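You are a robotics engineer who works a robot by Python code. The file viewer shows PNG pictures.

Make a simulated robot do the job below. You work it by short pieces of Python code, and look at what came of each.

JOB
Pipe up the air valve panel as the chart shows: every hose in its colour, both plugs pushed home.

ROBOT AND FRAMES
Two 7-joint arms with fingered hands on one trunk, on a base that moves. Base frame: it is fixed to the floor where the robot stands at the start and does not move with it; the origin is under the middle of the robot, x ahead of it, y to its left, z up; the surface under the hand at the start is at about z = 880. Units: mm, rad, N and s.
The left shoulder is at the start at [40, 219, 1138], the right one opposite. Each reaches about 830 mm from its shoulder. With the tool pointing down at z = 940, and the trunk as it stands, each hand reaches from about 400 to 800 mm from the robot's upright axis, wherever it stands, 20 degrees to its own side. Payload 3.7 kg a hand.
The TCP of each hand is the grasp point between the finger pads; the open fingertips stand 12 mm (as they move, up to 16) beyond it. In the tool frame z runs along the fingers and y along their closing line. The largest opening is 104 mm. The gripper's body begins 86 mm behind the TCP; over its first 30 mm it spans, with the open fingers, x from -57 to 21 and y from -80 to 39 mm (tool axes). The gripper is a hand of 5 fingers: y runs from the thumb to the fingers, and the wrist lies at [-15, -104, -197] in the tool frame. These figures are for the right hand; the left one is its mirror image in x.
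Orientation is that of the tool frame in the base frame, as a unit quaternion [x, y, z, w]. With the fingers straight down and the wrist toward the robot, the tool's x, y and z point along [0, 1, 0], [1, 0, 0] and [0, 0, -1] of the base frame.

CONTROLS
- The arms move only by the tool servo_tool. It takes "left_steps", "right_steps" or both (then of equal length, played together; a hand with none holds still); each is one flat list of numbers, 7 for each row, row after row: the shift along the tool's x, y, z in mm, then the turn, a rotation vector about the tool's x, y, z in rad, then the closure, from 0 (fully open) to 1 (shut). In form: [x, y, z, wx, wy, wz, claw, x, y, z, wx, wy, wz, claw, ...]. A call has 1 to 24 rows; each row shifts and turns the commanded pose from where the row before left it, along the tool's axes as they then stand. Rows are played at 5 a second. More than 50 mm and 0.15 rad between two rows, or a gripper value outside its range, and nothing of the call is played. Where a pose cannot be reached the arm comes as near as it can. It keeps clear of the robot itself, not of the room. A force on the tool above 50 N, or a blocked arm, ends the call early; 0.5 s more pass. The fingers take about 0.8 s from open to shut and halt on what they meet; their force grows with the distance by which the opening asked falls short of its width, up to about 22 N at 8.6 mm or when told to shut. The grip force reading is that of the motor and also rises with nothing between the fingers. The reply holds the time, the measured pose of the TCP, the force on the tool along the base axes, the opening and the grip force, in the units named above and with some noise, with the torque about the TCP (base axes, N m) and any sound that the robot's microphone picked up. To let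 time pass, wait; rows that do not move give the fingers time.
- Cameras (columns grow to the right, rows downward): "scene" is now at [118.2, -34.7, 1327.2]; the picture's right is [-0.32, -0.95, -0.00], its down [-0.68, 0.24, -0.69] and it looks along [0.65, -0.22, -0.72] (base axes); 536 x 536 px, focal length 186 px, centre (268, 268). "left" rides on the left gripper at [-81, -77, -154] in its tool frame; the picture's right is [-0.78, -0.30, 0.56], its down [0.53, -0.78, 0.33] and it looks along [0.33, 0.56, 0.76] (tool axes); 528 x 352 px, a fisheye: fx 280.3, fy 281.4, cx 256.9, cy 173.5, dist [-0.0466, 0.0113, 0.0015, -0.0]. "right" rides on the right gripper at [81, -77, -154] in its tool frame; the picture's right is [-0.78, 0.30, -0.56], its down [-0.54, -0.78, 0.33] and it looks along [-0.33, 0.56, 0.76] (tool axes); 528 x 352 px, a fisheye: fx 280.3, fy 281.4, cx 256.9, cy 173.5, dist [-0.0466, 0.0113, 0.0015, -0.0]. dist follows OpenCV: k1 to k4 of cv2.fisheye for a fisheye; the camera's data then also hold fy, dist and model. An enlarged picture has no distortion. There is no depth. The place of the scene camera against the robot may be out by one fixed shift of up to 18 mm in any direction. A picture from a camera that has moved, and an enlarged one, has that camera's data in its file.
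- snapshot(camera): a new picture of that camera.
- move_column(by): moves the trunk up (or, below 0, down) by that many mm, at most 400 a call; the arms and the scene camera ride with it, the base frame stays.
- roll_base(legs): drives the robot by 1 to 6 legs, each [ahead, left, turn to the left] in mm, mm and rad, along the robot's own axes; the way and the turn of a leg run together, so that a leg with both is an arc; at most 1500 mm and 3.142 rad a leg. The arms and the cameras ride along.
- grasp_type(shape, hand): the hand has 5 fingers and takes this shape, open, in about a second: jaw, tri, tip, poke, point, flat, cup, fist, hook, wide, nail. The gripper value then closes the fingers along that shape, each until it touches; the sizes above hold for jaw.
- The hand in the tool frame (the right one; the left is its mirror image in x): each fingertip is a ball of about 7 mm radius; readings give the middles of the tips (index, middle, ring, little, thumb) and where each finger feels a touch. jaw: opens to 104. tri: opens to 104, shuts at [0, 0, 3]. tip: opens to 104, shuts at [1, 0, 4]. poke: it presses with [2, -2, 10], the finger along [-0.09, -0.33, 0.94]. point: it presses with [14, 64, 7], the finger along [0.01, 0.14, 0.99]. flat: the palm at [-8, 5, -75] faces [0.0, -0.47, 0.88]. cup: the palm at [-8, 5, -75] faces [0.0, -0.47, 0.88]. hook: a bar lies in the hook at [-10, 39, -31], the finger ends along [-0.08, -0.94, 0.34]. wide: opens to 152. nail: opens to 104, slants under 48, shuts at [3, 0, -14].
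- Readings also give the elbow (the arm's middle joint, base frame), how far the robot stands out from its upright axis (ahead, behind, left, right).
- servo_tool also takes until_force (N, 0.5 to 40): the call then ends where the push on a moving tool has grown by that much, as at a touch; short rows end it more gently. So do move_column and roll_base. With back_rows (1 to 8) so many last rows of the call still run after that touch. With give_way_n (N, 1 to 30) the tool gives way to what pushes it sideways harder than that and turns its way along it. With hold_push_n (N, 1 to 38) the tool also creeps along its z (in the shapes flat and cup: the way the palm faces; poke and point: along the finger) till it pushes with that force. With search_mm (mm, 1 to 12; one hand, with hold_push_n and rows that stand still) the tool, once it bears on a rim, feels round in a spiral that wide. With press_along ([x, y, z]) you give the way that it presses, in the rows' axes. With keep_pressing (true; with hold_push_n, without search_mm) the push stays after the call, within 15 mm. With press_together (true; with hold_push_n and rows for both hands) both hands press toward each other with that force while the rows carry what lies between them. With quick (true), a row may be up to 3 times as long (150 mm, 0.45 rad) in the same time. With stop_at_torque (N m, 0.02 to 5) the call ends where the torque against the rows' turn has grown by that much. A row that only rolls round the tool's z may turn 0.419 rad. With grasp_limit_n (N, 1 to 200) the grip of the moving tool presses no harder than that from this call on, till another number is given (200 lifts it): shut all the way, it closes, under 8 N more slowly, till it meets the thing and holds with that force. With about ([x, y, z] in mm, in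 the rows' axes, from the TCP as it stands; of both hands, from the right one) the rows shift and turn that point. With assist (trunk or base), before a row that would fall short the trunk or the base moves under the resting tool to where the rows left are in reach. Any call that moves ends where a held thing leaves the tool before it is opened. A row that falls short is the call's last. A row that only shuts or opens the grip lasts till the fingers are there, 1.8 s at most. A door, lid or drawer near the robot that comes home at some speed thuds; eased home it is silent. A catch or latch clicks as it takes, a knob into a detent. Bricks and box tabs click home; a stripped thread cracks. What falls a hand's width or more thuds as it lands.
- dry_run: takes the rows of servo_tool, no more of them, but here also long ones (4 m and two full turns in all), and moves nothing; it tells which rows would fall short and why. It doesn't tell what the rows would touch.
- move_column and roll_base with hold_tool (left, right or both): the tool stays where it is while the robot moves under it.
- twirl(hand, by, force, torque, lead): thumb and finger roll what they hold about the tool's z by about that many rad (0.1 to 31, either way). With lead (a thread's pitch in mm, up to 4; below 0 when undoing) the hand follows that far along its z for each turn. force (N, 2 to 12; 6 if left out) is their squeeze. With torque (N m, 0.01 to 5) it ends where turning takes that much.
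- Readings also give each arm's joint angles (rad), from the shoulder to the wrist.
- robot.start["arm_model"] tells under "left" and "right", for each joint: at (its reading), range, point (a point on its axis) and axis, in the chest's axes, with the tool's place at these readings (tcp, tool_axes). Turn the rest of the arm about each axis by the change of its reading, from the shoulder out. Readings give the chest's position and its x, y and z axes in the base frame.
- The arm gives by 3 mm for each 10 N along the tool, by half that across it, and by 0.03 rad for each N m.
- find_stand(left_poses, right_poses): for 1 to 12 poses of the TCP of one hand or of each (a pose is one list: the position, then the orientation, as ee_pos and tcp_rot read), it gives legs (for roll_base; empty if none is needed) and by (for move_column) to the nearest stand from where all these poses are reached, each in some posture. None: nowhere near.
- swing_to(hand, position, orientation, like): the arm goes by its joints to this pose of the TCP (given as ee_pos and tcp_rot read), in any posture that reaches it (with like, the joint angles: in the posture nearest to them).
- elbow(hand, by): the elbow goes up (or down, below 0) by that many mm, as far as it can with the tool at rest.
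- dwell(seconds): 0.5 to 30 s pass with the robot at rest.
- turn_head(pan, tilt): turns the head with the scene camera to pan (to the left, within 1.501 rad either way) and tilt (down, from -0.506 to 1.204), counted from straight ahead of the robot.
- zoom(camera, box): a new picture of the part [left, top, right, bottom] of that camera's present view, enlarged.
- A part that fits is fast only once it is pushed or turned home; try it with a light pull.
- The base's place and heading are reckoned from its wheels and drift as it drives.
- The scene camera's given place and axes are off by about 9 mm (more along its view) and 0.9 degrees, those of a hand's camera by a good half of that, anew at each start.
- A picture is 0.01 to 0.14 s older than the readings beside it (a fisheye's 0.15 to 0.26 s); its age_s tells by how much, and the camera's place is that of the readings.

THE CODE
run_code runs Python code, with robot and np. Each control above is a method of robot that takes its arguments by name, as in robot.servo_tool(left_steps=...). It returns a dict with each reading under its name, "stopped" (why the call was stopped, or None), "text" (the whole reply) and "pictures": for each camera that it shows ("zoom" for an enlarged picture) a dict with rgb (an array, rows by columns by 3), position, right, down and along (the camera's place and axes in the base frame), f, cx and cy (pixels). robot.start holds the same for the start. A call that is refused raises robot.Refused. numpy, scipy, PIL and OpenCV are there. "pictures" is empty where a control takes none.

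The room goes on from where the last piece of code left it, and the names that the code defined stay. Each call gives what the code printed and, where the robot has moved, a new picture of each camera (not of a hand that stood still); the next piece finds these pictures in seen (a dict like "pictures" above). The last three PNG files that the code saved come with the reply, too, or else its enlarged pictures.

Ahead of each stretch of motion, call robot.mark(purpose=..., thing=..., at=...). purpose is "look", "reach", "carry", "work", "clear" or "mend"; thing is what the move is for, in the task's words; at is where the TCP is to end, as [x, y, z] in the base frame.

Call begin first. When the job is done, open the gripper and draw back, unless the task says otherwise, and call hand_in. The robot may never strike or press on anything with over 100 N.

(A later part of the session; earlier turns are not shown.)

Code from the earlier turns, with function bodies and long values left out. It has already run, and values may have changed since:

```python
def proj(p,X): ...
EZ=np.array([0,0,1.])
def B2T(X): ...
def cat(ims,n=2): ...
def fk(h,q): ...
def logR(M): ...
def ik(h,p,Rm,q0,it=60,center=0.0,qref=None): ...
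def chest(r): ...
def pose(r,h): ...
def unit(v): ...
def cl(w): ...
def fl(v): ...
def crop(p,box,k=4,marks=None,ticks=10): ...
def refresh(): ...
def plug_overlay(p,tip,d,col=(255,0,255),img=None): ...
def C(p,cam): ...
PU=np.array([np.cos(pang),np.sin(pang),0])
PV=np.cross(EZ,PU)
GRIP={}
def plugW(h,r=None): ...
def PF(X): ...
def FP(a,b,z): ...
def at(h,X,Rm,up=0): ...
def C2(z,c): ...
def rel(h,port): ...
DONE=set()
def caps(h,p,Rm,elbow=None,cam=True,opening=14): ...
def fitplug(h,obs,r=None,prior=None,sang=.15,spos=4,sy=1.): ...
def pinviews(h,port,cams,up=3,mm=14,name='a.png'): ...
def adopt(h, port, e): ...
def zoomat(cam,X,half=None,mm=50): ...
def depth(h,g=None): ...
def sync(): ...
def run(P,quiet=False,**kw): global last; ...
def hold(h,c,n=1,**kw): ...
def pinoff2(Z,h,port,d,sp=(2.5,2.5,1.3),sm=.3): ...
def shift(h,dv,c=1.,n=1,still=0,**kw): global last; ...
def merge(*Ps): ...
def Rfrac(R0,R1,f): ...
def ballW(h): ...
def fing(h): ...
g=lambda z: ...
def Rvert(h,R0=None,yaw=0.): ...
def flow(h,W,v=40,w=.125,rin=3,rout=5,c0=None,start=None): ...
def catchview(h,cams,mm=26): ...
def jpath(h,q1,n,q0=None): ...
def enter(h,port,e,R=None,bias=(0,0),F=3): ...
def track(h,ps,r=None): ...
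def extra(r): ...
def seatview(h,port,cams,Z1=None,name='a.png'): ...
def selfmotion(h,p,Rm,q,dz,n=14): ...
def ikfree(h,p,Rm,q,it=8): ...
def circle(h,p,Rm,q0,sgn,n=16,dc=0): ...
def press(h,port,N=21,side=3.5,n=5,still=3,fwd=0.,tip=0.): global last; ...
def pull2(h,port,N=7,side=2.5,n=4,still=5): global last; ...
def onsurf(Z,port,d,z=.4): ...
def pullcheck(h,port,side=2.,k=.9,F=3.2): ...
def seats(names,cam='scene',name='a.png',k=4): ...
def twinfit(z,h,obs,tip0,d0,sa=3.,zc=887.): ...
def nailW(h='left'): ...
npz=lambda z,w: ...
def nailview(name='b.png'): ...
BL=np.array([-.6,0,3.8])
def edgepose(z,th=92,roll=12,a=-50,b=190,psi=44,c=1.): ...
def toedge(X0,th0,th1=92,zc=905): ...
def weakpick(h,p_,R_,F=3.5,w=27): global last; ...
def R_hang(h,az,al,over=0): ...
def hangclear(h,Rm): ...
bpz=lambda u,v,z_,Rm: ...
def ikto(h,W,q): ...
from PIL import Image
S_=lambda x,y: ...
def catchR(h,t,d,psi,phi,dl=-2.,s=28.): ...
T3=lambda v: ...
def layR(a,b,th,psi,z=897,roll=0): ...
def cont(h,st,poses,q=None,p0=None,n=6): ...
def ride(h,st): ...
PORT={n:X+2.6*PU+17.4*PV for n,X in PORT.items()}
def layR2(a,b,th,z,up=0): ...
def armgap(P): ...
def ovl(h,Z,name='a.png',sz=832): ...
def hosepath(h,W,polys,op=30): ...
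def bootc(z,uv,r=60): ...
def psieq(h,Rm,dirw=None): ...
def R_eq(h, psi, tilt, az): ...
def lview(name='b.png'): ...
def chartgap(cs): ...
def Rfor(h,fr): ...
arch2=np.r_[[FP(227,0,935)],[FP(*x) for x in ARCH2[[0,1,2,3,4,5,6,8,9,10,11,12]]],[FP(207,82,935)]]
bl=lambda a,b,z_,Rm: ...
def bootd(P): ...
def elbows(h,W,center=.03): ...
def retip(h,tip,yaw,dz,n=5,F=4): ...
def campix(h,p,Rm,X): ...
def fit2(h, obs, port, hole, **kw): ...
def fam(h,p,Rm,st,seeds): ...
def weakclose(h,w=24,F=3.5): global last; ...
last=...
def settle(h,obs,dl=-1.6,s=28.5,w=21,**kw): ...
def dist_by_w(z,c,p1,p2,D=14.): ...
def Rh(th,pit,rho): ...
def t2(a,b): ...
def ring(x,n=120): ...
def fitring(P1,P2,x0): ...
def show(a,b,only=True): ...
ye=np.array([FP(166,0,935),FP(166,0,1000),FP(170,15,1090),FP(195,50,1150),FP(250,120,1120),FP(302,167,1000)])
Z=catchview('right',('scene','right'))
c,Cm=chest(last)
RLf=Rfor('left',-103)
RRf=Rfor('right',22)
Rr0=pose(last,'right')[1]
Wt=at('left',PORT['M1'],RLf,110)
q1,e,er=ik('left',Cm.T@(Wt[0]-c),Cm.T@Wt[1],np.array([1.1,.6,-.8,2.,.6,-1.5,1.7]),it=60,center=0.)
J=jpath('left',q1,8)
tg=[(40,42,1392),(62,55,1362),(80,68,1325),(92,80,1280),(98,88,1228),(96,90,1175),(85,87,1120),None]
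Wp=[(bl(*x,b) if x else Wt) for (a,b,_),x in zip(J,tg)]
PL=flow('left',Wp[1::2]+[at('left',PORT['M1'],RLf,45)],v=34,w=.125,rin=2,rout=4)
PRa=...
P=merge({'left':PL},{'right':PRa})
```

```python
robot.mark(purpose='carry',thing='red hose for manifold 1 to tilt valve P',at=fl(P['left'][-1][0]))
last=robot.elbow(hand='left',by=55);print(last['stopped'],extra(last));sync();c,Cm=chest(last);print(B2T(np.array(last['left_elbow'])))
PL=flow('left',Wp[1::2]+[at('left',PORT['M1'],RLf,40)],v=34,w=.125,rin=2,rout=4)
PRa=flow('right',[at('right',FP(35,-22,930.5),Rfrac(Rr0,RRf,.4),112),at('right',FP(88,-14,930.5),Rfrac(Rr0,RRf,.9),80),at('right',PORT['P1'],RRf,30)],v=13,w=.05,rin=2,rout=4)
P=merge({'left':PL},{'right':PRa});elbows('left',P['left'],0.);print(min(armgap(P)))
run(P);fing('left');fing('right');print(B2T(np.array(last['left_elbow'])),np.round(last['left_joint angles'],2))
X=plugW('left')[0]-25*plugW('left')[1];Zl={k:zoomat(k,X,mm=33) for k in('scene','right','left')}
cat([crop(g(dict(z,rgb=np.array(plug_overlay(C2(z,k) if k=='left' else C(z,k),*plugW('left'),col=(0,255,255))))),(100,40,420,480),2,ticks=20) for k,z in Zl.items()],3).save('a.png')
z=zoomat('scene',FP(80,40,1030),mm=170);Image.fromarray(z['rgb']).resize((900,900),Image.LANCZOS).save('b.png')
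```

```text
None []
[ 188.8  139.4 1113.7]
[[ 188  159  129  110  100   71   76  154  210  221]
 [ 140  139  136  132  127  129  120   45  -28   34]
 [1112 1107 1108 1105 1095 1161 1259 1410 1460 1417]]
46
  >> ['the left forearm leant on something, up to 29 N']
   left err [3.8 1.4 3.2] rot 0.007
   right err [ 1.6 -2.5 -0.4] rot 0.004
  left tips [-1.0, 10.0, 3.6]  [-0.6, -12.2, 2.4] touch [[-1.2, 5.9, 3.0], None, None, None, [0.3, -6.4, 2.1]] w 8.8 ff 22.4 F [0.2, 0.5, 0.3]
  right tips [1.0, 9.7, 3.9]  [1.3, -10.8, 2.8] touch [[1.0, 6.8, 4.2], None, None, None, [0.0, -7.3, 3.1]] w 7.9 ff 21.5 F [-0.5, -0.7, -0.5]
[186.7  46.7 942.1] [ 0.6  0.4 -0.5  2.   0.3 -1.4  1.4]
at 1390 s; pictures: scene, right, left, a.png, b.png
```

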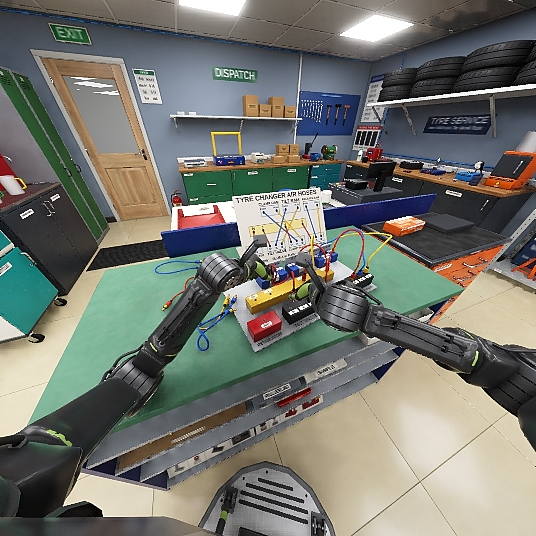

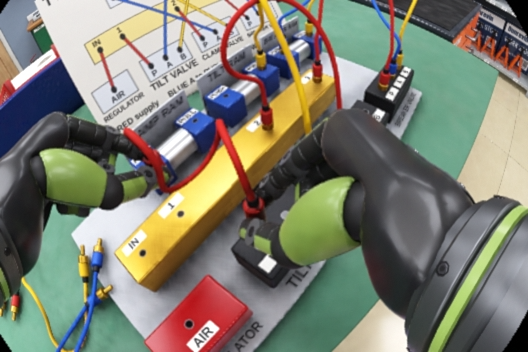

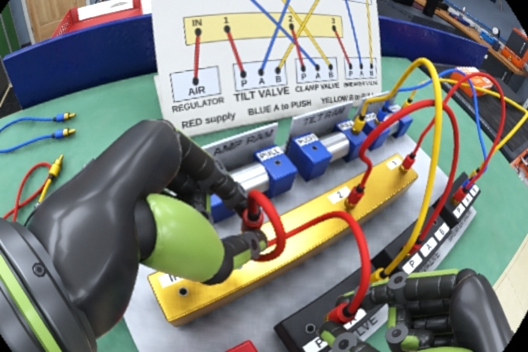

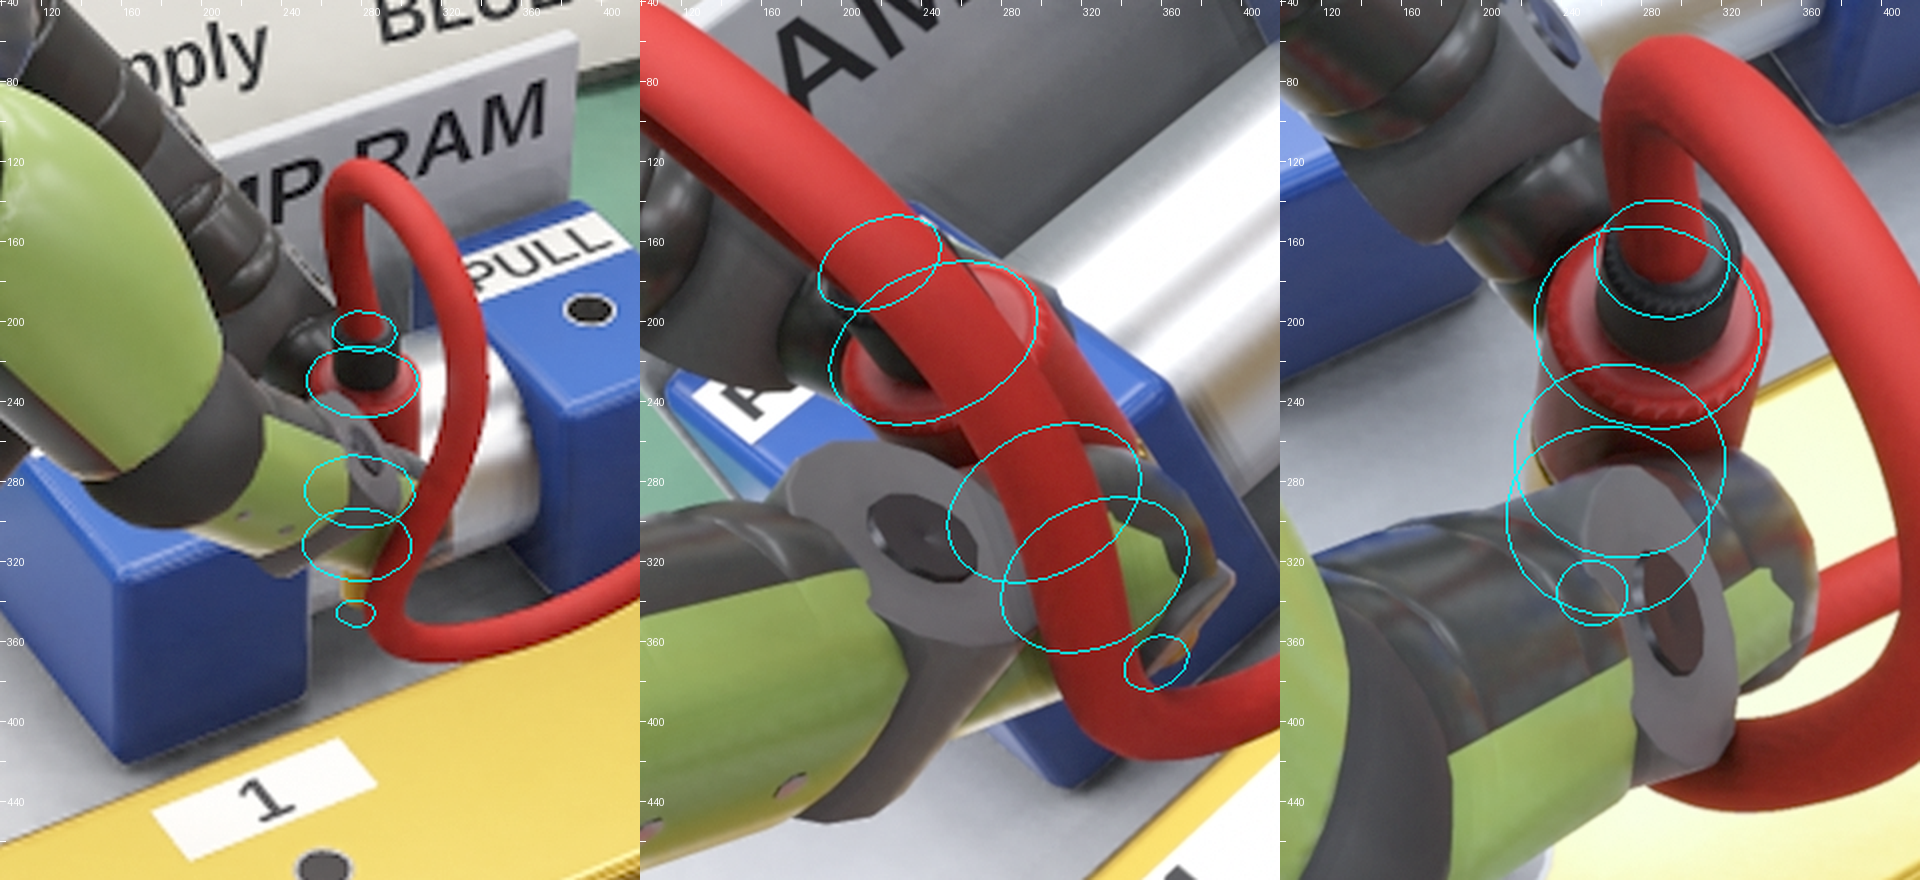

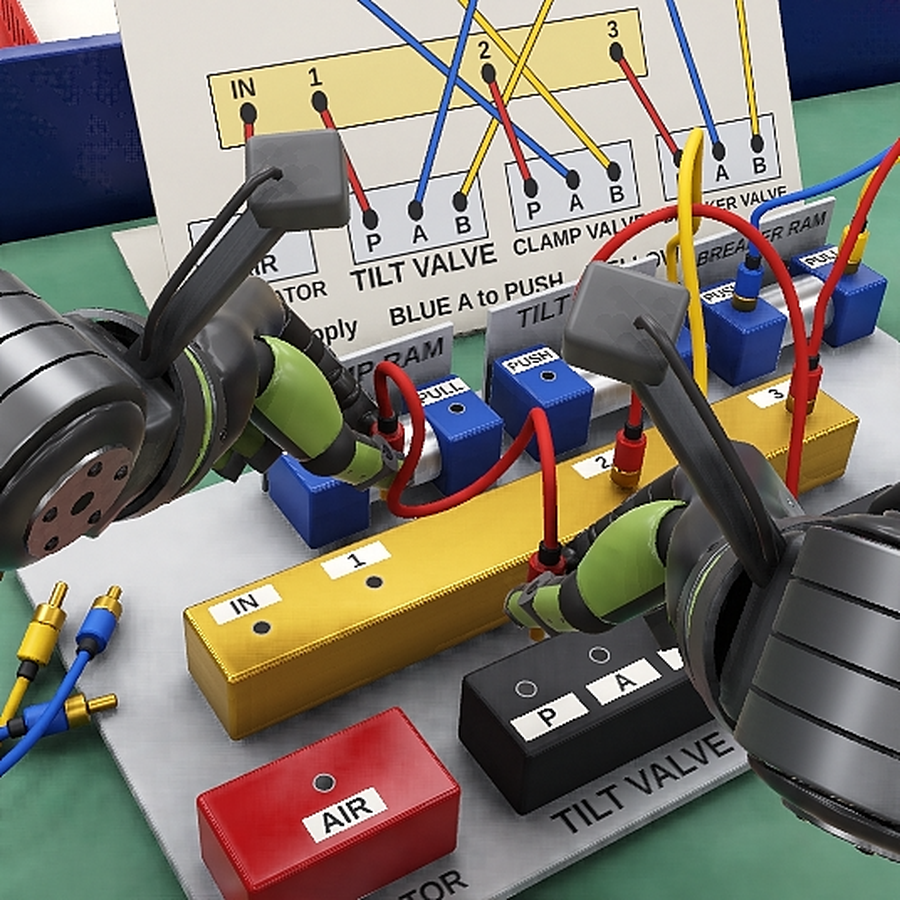

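```python
robot.mark(purpose='mend',thing='left elbow off the table',at=fl(pose(last,'left')[0]))
last=robot.elbow(hand='left',by=120);print(last['stopped'],extra(last));sync();c,Cm=chest(last);print(B2T(np.array(last['left_elbow'])),np.round(last['left_joint angles'],2));fing('left');rel('left','M1');rel('right','P1')
X=plugW('left')[0]-25*plugW('left')[1];Zl={k:zoomat(k,X,mm=33) for k in('scene','right','left')}
cat([crop(g(dict(z,rgb=np.array(plug_overlay(C2(z,k) if k=='left' else C(z,k),*plugW('left'),col=(0,255,255))))),(100,40,420,480),2,ticks=20) for k,z in Zl.items()],3).save('a.png')
```

```text
None ['the left forearm leant on something, up to 30 N']
[ 113.9  117.3 1066.4] [ 1.1  0.8 -1.1  2.   0.5 -1.2  1.9]
  left tips [-1.0, 10.0, 3.6]  [-0.6, -12.2, 2.4] touch [[-1.3, 5.0, 3.3], None, None, None, [0.5, -7.3, 2.3]] w 8.8 ff 22.0 F [-0.4, 0.5, 0.2]
   left M1 pin [ 1.8  1.2 40.9] tilt 0.2 -0.1 F [-0.4  0.5  0.2]
   right P1 pin [-0.7  0.6 29.5] tilt 0.0 -0.2 F [ 0.2 -1.3 -0.9]
at 1391 s; pictures: scene, a.png
```

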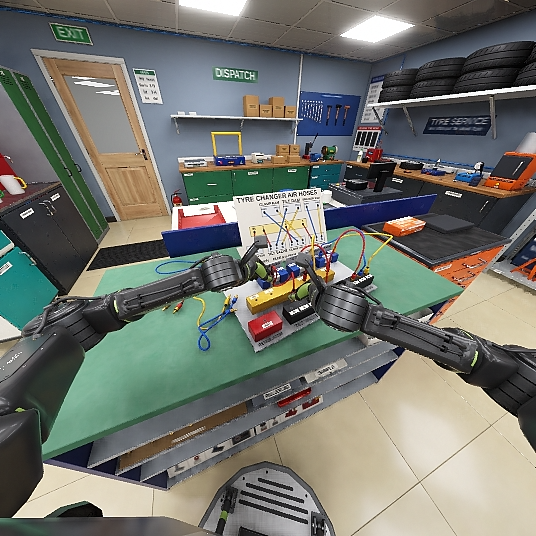

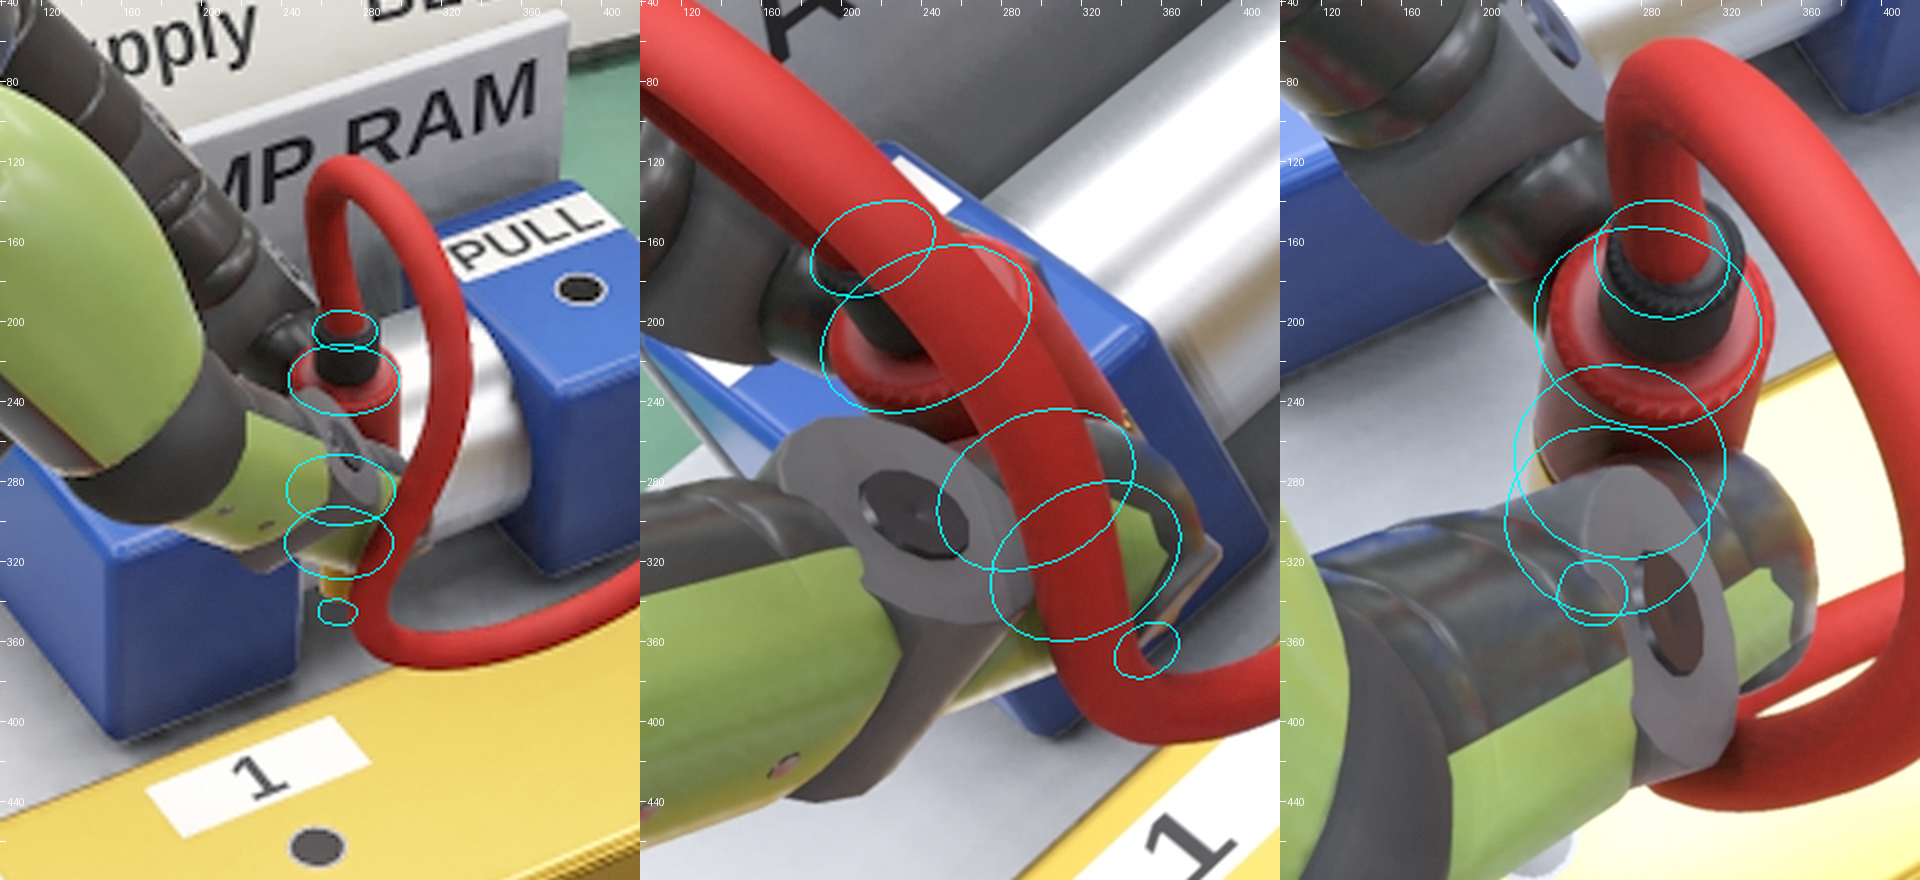

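```python
fitplug('left',[(Zl['scene'],'scene',47,(273.5,204)),(Zl['scene'],'scene',40,(273,228)),(Zl['scene'],'scene',0,(267.5,337)),(Zl['left'],'left',47,(297,168)),(Zl['left'],'left',40,(291,200))],sy=1.5,spos=3,sang=.15);depth('left')
RLf=Rvert('left')
PL=flow('left',[at('left',PORT['M1'],RLf,4)],v=10,rin=2,rout=4);print(min(armgap({'left':PL})))
robot.mark(purpose='carry',thing='red plug to manifold port 1',at=fl(PL[-1][0]))
run({'left':PL});fing('left');print(B2T(np.array(last['left_elbow'])));rel('left','M1')
Zp=pinviews('left','M1',('scene','right'),up=4)
```

```text
left tip [18.   0.7 22. ] centre [-2.4 -0.7 -0.1] y0 -1.1 psi 42.7 side 2.9 res/sigma [ 0.2  0.6  0.  -0.9  0.   0.1 -0.2  0.5 -0.3 -0.2]
   left depth offset -1.3 (+ is outward), grip 25.9 from tip, y -0.5
46
   left err [ 0.2  0.  -0.9] rot 0.004
  left tips [-1.0, 10.0, 3.6]  [-0.6, -12.2, 2.4] touch [[-0.8, 6.1, 2.6], None, None, None, [0.3, -6.6, 1.8]] w 8.8 ff 21.6 F [0.3, 0.0, -0.1]
[ 111.8  112.8 1050.2]
   left M1 pin [0.2 0.1 3.1] tilt 0.1 0.2 F [ 0.3  0.  -0.1]
at 1393 s; pictures: scene, left, a.png
```

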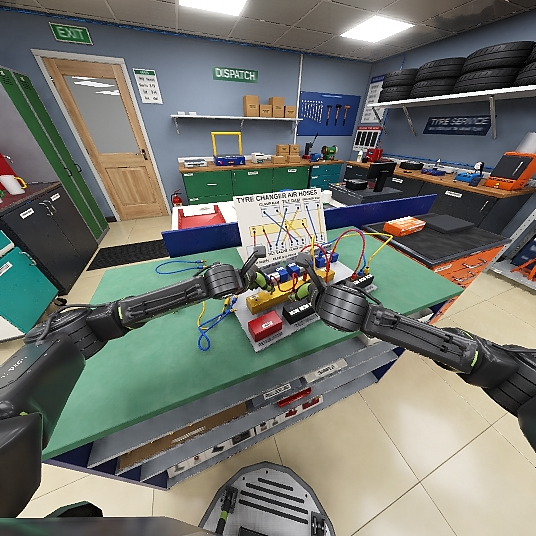

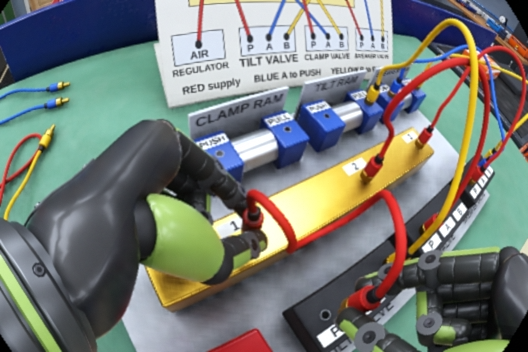

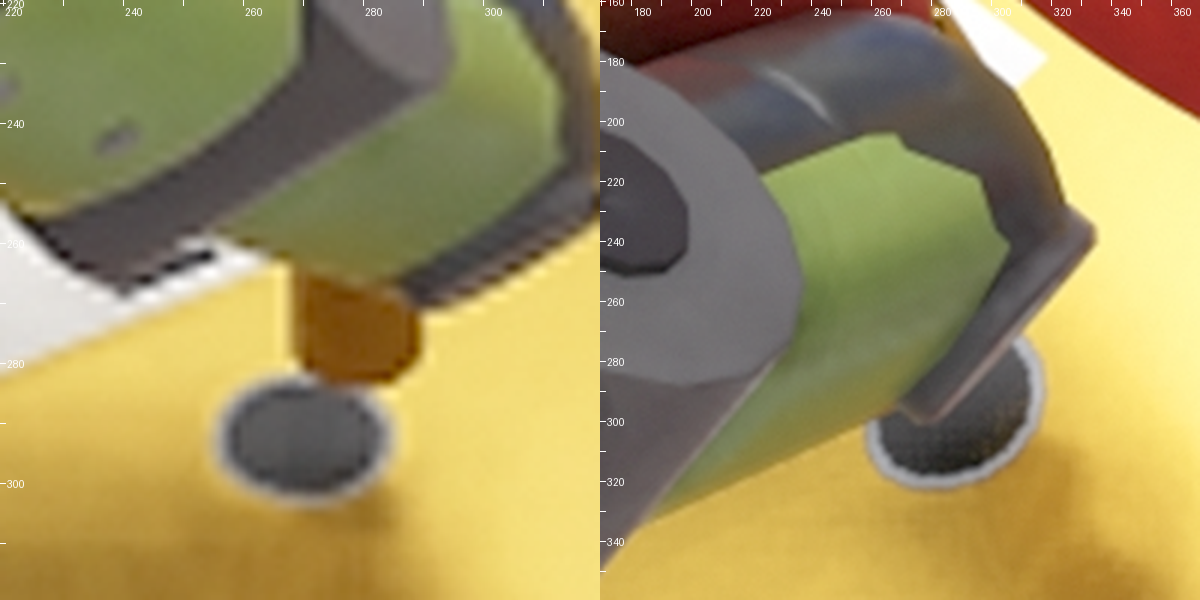

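```python
X=plugW('left')[0]-25*plugW('left')[1];Zl={k:zoomat(k,X,mm=33) for k in('scene','right','left')}
cat([crop(g(dict(z,rgb=np.array(plug_overlay(C2(z,k) if k=='left' else C(z,k),*plugW('left'),col=(0,255,255))))),(100,40,420,480),2,ticks=20) for k,z in Zl.items()],3).save('a.png')
for k in Zl: print(k,proj(C(Zl[k],k),PORT['M1']).round(1),proj(C(Zp[k],k),PORT['M1']).round(1) if k in Zp else '')
e=pinoff2(Zp,'left','M1',{'scene':((279.3,276.5),(270.5,293))})
```

```text
scene [273.8 353.2] [273.8 292.3]
right [350.4 358.2] [296.1 291.6]
left [249.3 328.4] 
pin offset [3.  0.6 3.6] model [0.2 0.1 3.1] res/sig [ 1.1  0.2  0.4 -0.1  0.1] sd [0.7 1.  1.2]
at 1393 s; pictures: a.png
```

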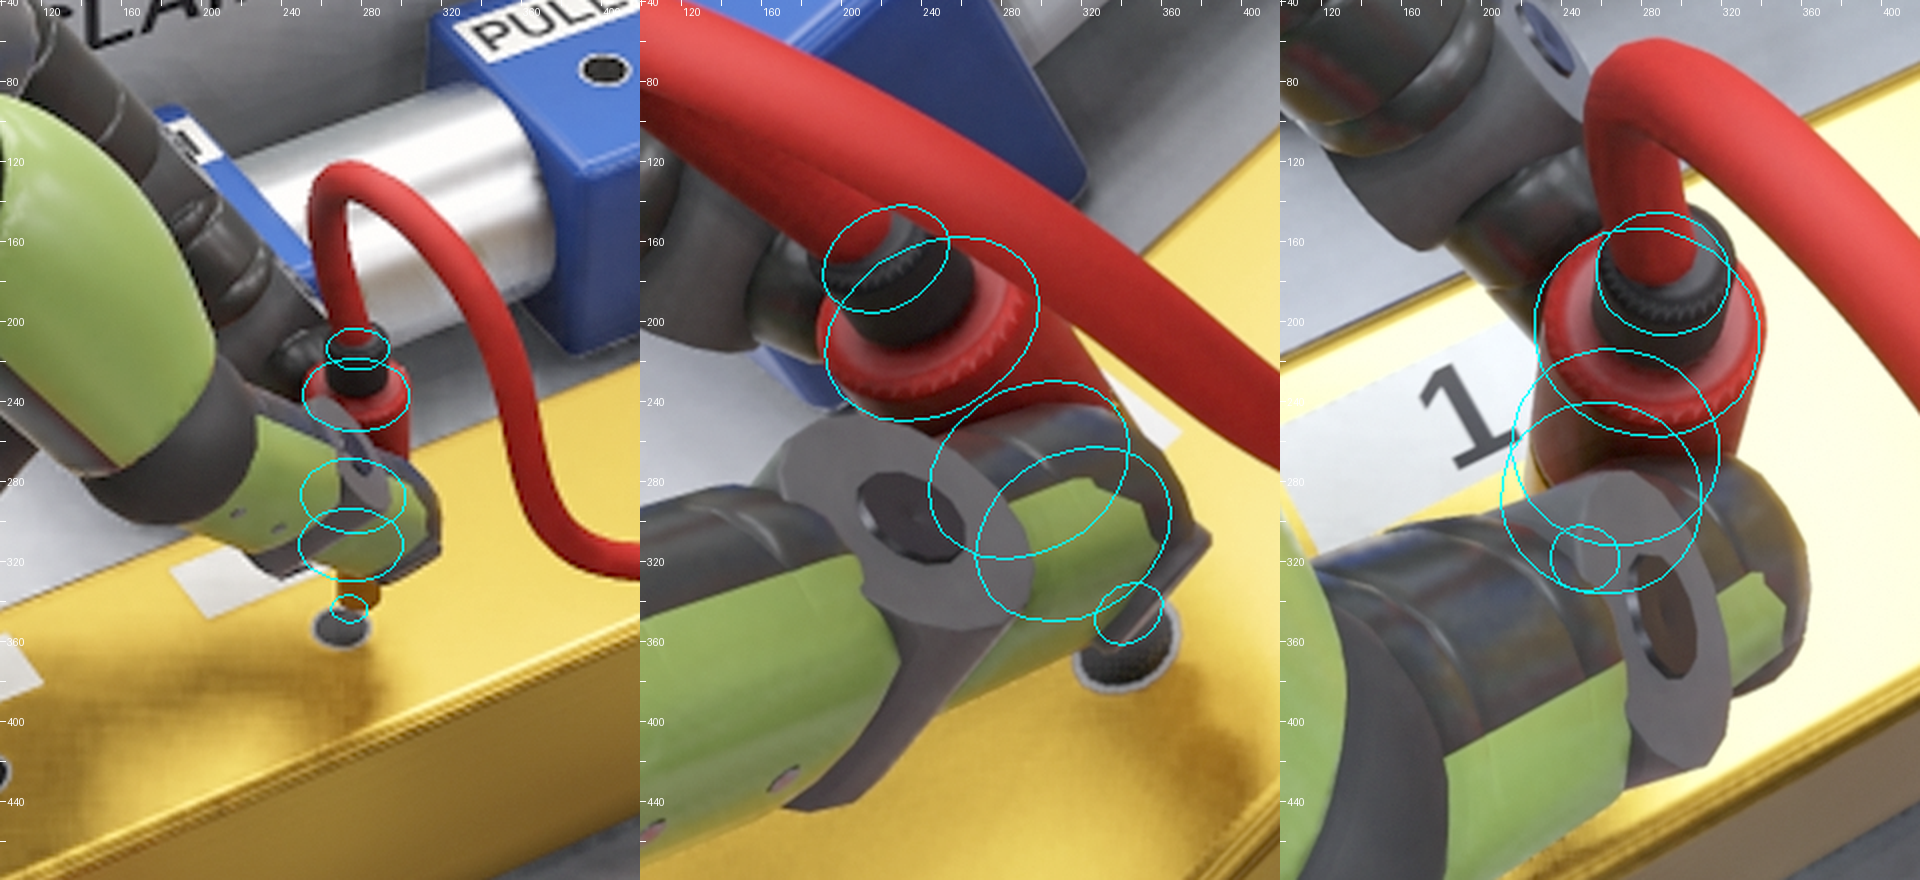

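```python
G0=GRIP['left']
e=fit2('left',[(Zl['scene'],'scene',47,(277.5,209)),(Zl['scene'],'scene',40,(278.5,233)),(Zl['scene'],'scene',0,(278.5,338.5)),(Zl['right'],'right',47,(219,162.5)),(Zl['right'],'right',40,(240.5,196.5)),(Zl['left'],'left',47,(291.5,170)),(Zl['left'],'left',40,(286.5,201))],'M1',{'scene':(271,354),'right':(343.5,364)},sy=3,spos=4,sang=.2)
e=pinoff2(Zp,'left','M1',{'scene':((279.3,276.5),(270.5,293))},sp=(1.5,1.5,1.))
```

```text
left tip [15.7  1.8 22.8] centre [-3.9 -0.1  0.2] y0 -0.7 psi 40.9 side 3.6 res/sigma [ 0.3  1.  -0.1 -0.8 -0.   0.1 -0.3  0.7 -0.3 -0.3  0.6 -0.1  0.5 -0.8]
   left depth offset 0.1 (+ is outward), grip 25.1 from tip, y 0.2
   left M1 pin [2.7 0.7 3.9] tilt 2.0 0.5 F [ 0.3  0.  -0.1]
pin offset [2.9 0.4 3.8] model [2.7 0.7 3.9] res/sig [ 0.1 -0.2 -0.1 -0.  -0. ] sd [0.5 0.8 0.8]
at 1393 s; pictures: none, as the robot has not moved
```

```python
adopt('left','M1',e);R2=Rfrac(pose(last,'left')[1],Rvert('left'),.6)
e2=enter('left','M1',e,R=R2,bias=(.1,.4));Zp=pinviews('left','M1',('scene','right'),up=0);print(B2T(np.array(last['left_elbow'])))
```

```text
left M1 pin [1.2 1.  3.4] tilt 0.8 0.2 F [ 0.9 -0.  -0.7]
  >> ["stopped in row 4 (left hand): the force on the tool changed by as much as was asked; the commanded pose now lies on the row's line, as far along as the tool got"]
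   left M1 pin [-0.8 -0.4 -0.2] tilt 0.7 0.2 F [-0.4  0.4  1. ]
  left tips [-1.0, 10.0, 3.6]  [-0.6, -12.2, 2.4] touch [[-0.7, 6.3, 3.4], None, None, None, [0.4, -7.1, 2.5]] w 8.8 ff 22.4 F [-0.4, 0.4, 1.0]
  thumb moved [0. 0. 0.]
[ 110.3  114.2 1053.5]
at 1395 s; pictures: scene, left, a.png
```

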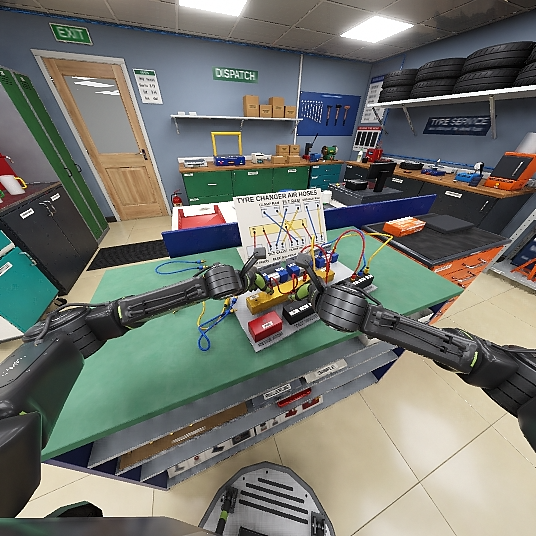

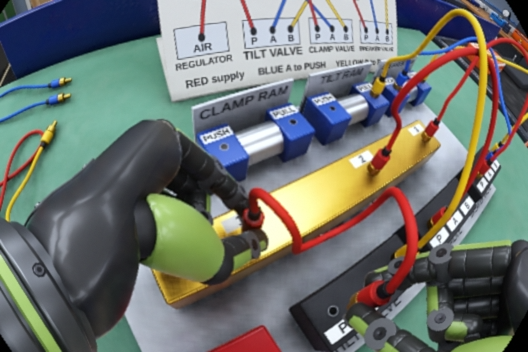

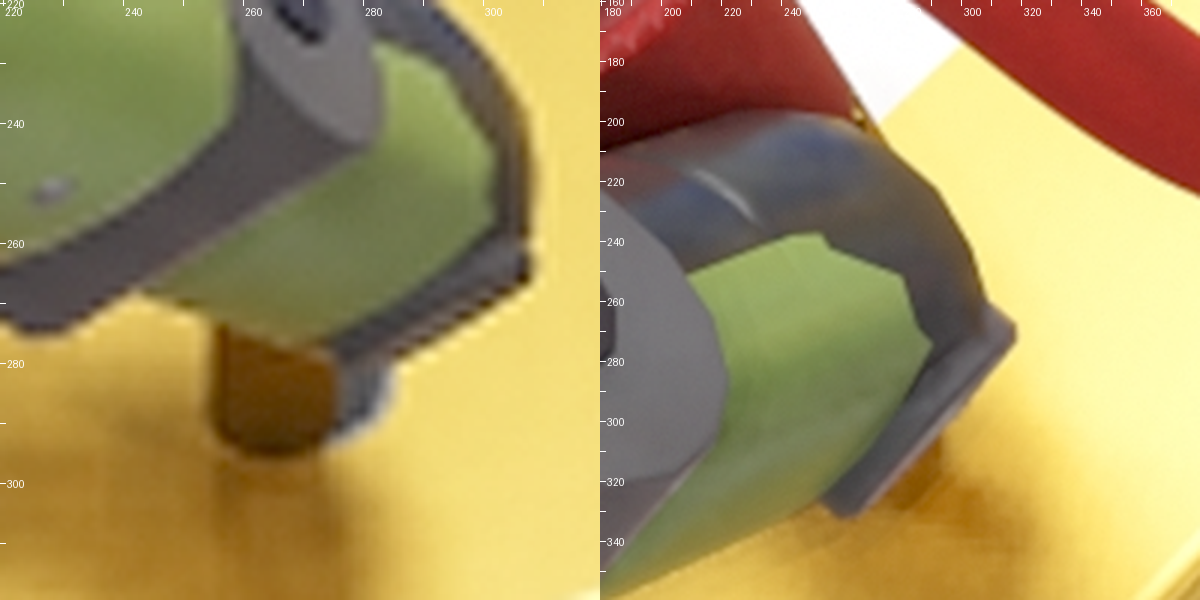

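```python
pc=C(Zp['scene'],'scene');X=PORT['M1'];u0=proj(pc,X);J=np.c_[proj(pc,X+PU)-u0,proj(pc,X+PV)-u0,proj(pc,X+EZ)-u0];print(J.round(1),u0)
o=np.linalg.solve(J[:,:2],np.array([265.7,288.5])-[271,283]-.7*J[:,2]);print(o)
robot.mark(purpose='work',thing='plug into M1',at=fl(pose(last,'left')[0]-9*EZ))
shift('left',-o[0]*PU*.9-o[1]*PV*.9+.3*EZ,n=2,still=1);rel('left','M1');Zp=pinviews('left','M1',('scene',),up=0)
```

```text
[[ 3.2 -1.9  0.1]
 [-1.3 -2.3 -2.6]] [273.7 283.4]
[-2.7 -1.7]
   left M1 pin [ 0.2  0.9 -0.6] tilt 0.7 0.0 F [ 0.3  0.6 -0.8]
at 1395 s; pictures: scene, a.png
```

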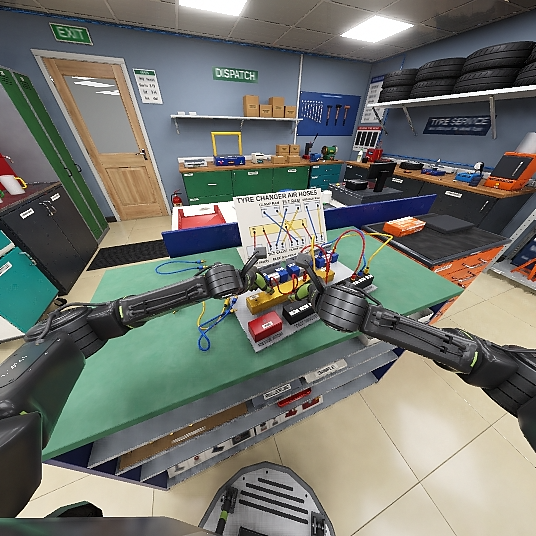

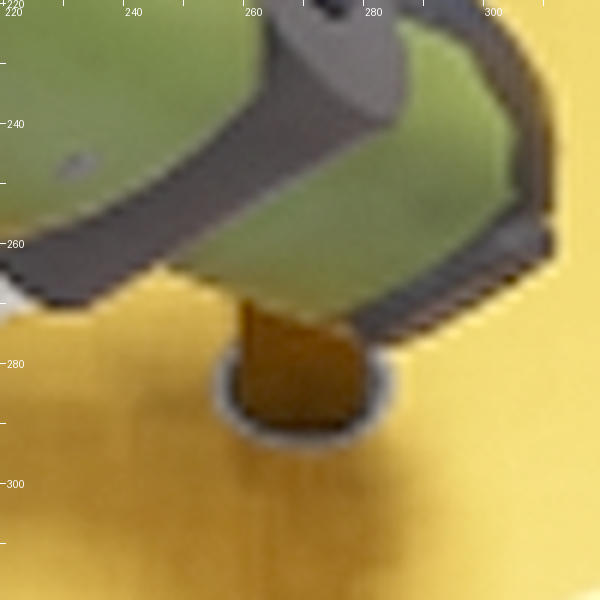

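```python
shift('left',-9*EZ,n=3,until_force=3);rel('left','M1');fing('left');Zp=pinviews('left','M1',('scene','right'),up=0)
```

```text
>> ["stopped in row 3 (left hand): the force on the tool changed by as much as was asked; the commanded pose now lies on the row's line, as far along as the tool got"]
   left M1 pin [ 0.2  2.9 -4.9] tilt 0.6 0.1 F [0.1 0.4 0.2]
  left tips [-1.0, 10.0, 3.6]  [-0.6, -12.2, 2.4] touch [[-0.2, 6.5, 3.2], None, None, None, [0.1, -7.5, 2.2]] w 8.8 ff 22.2 F [0.1, 0.4, 0.2]
at 1397 s; pictures: scene, left, a.png
```

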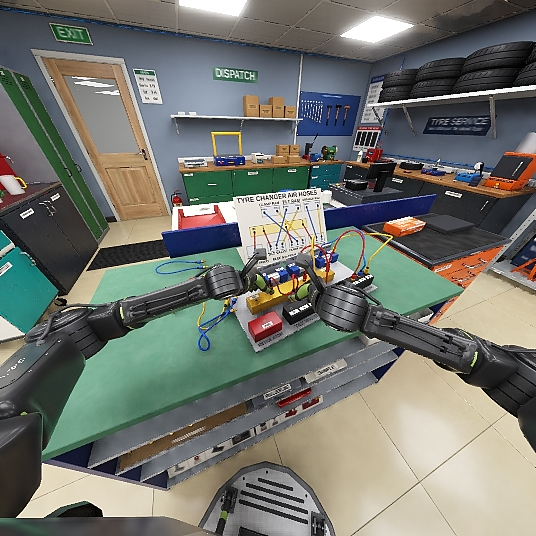

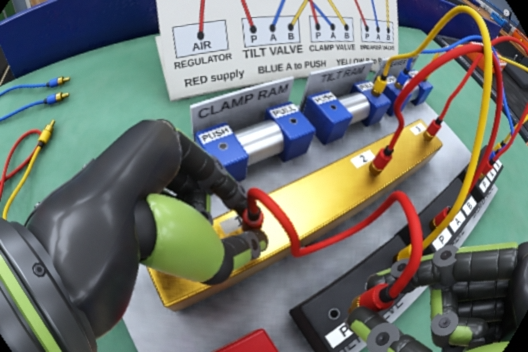

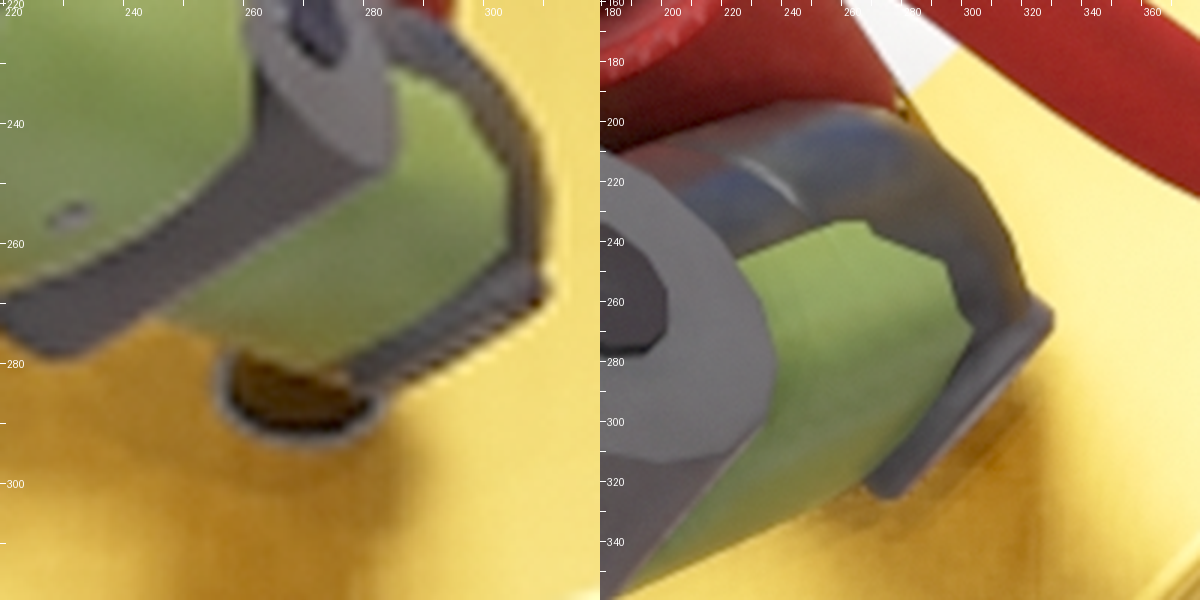

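```python
robot.mark(purpose='work',thing='press the red plug home in manifold port 1',at=fl(pose(last,'left')[0]-9*EZ))
ok=press('left','M1',side=3.2,tip=2);print(ok,B2T(np.array(last['left_elbow'])));seatview('left','M1',('scene','right'))
```

```text
>> ['heard: snap']
   left M1 pin [  1.6   2.6 -16.6] tilt 0.1 0.9 F [-2.8  2.1 20.9]
  left tips [-0.3, 9.3, 3.7]  [-0.8, -12.1, 1.3] touch [[-1.2, 6.0, 2.5], None, None, None, [-1.3, -7.4, 2.5]] w 9.3 ff 22.0 F [-2.7, 2.3, 20.9]
True [ 114.5  108.7 1048.4]
at 1399 s; pictures: scene, left, a.png
```

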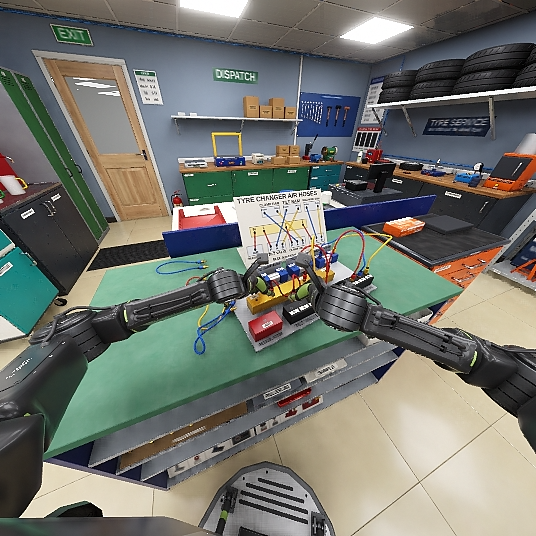

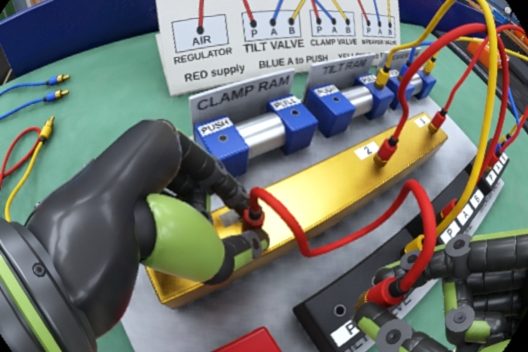

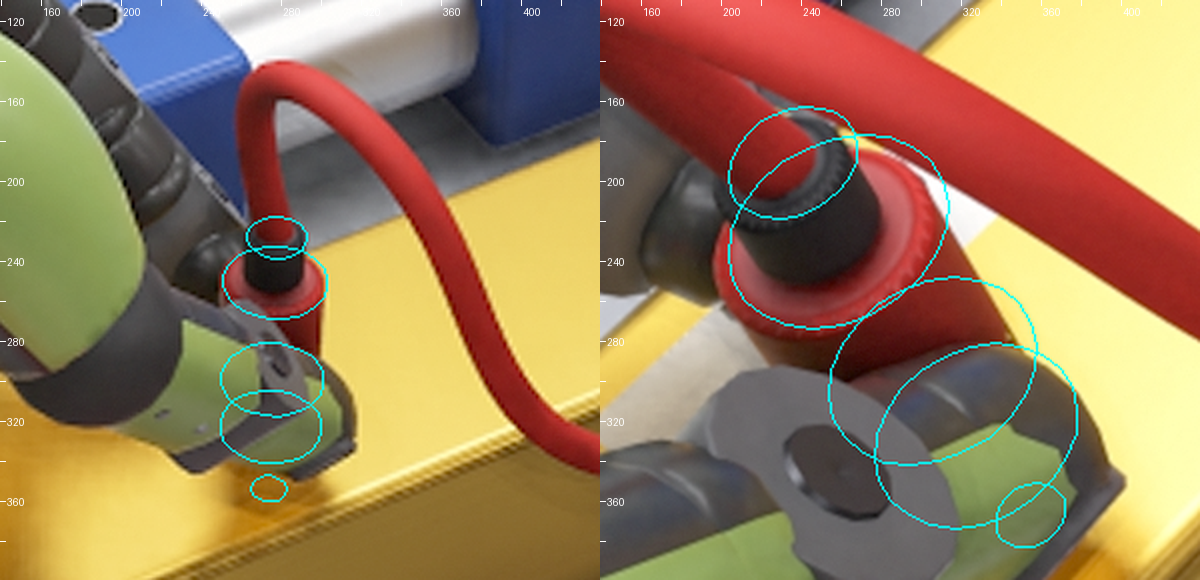

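```python
Z1=zoomat('right',PORT['M1']+16*EZ,mm=30)
pullcheck('left','M1',side=1.0,k=.75);seatview('left','M1',('right','scene'),Z1=Z1)
```

```text
pull F 2.4 rise 3.1
  pull F -2.2 rise 3.4
   left M1 pin [ -0.    0.5 -13.2] tilt -1.3 0.5 F [ 1.7  2.6 -1.7]
  left tips [-0.9, 9.9, 4.7]  [0.0, -12.4, 1.2] touch [[-0.8, 6.5, 3.8], None, None, None, [-0.3, -7.1, 2.2]] w 8.9 ff 22.4 F [1.9, 2.5, -1.7]
at 1404 s; pictures: scene, a.png
```

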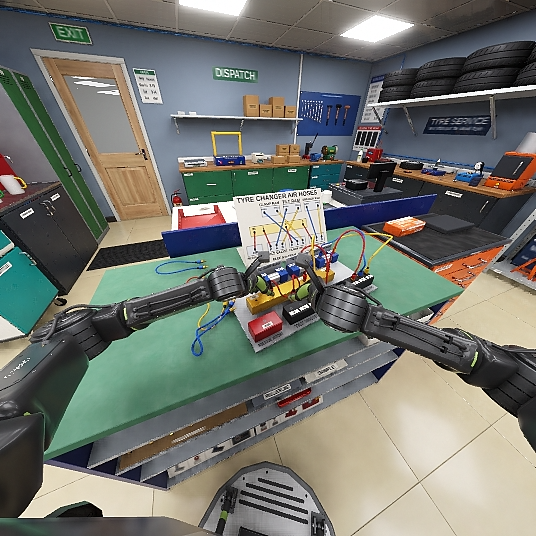

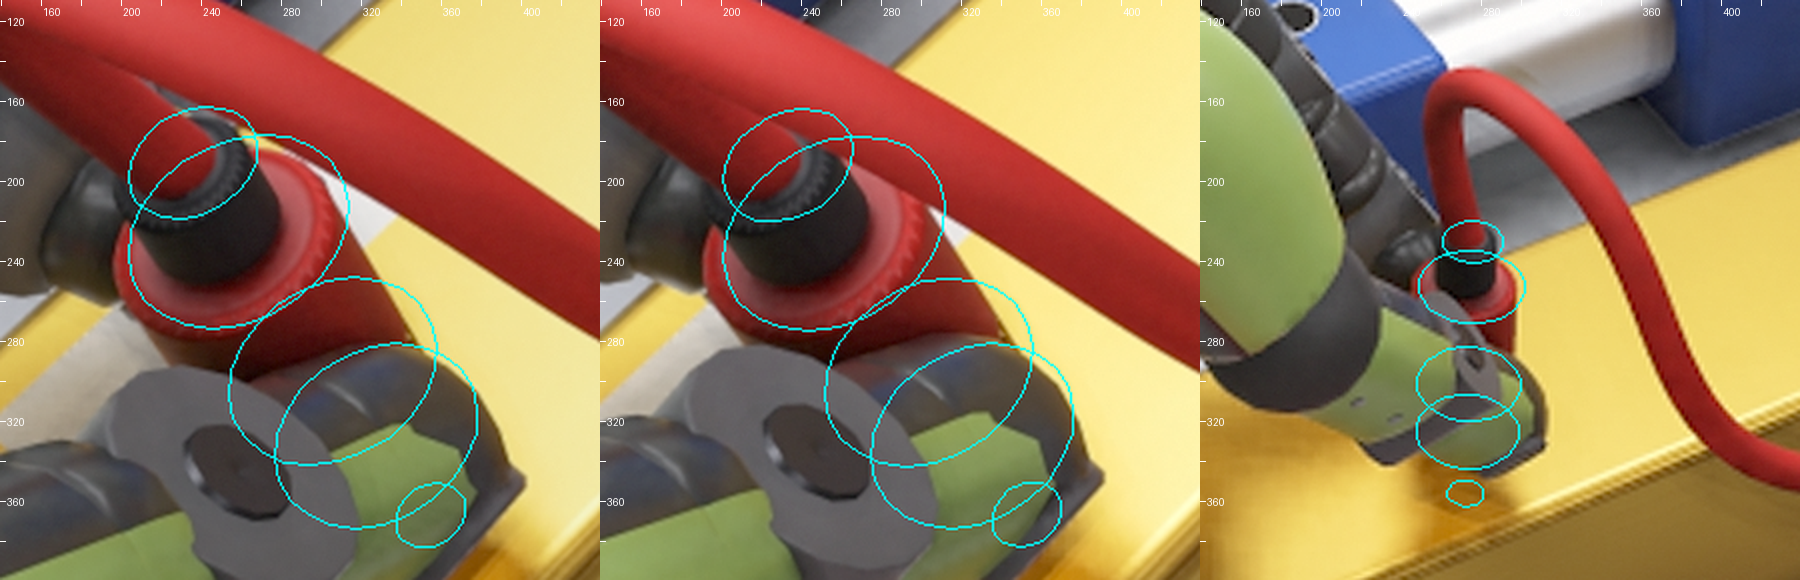

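```python
DONE.add('M1');h='left';c,Cm=chest(last);pp,RR=pose(last,h);refresh()
Rp=edgepose(896,35,4,-50,120,42)[1];print(np.degrees(np.linalg.norm(logR(RR.T@Rp))))
for X_,f in(((-40,120,1010),.7),((-60,125,1000),1.),((-30,140,1020),1.)):
    Rm=Rfrac(RR,Rp,f);print(X_,campix(h,FP(*X_),Rm,PORT['P1']),campix(h,FP(*X_),Rm,FP(-45,115,896))[0])
n_=unit(RR[:,2]*[1,1,0])
W=flow(h,[(pp+7*EZ-14*n_,RR,cl(22)),(pp+30*EZ-55*n_,RR,cl(24)),(FP(-50,125,1005),Rfrac(RR,Rp,.8),cl(26))],v=28,rin=2,rout=4,start=(pp-2*EZ,RR),c0=cl(21));print(len(W))
track(h,W);elbows(h,W,0.);print(min(armgap({h:W})))
```

```text
151.58684232006846
(-40, 120, 1010) (array([354., 102.]), 324, array([-201.,   39., 1062.])) [375. 269.]
(-60, 125, 1000) (array([265., 121.]), 372, array([-245.,  120., 1031.])) [364. 189.]
(-30, 140, 1020) (array([283., 100.]), 357, array([-215.,  135., 1051.])) [399. 161.]
26
  track left end [ 1.03  1.23 -1.09  1.86  2.18 -0.6  -1.49] min margin 0.39 maxerr 0.0 elbow over table z 1049
[[ 115   64   39   14   -8  -22  -25  -22  -17]
 [ 115  110  103   93   83   76   76   77   80]
 [1050 1075 1087 1101 1116 1135 1155 1141 1135]]
57
at 1404 s; pictures: none, as the robot has not moved
```

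```python
Rm=Rfrac(RR,Rp,.1);Xp=FP(-25,125,1000);print(campix(h,Xp,Rm,PORT['P1']))
robot.mark(purpose='clear',thing='red plug in manifold port 1',at=fl(Xp))
shift(h,-2.0*EZ,c=cl(21),n=1,still=1);pp,RR=pose(last,h)
W=flow(h,[(pp+7*EZ-14*n_,RR,cl(22)),(pp+28*EZ-50*n_,RR,cl(24)),(Xp,Rm,cl(26))],v=22,rin=2,rout=4)
PRa=flow('right',[at('right',PORT['P1'],Rvert('right'),6)],v=7,rin=1,rout=3);PRa=[(*pose(last,'right'),1.)]*(len(W)-len(PRa))+PRa
print(len(W),min(armgap({h:W,'right':PRa})));elbows(h,W,.03)
run({h:W,'right':PRa});fing('right');rel('right','P1');print(B2T(np.array(last['left_elbow'])))
X=plugW('right')[0]-25*plugW('right')[1];Zr={k:zoomat(k,X,mm=32) for k in('scene','left','right')}
def ov3(h,Z,name='b.png'): cat([crop(g(dict(z,rgb=np.array(plug_overlay(C2(z,k) if k==h else C(z,k),*plugW(h),col=(0,255,255))))),(100,40,420,480),2,ticks=20) for k,z in Z.items()],len(Z)).save(name)
ov3('right',Zr)
Zp=pinviews('right','P1',('scene','left'),up=5)
```

```text
(array([430., 263.]), 291, array([ -79.,   45., 1161.]))
9 56
[[ 115   70   24]
 [ 113  108   95]
 [1049 1070 1096]]
   left err [-1.3 -0.8 -1.7] rot 0.005
   right err [-0.4 -1.5 -0.4] rot 0.005
  right tips [1.0, 9.7, 3.9]  [1.0, -12.0, 3.4] touch [[1.0, 7.0, 3.5], None, None, None, [-0.1, -7.7, 2.9]] w 7.8 ff 22.5 F [0.4, 0.1, -0.2]
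   right P1 pin [-0.3 -1.6  5.6] tilt 0.1 -0.3 F [ 0.4  0.1 -0.2]
[  13.9   91.2 1110.8]
at 1408 s; pictures: scene, right, left, b.png, a.png
```

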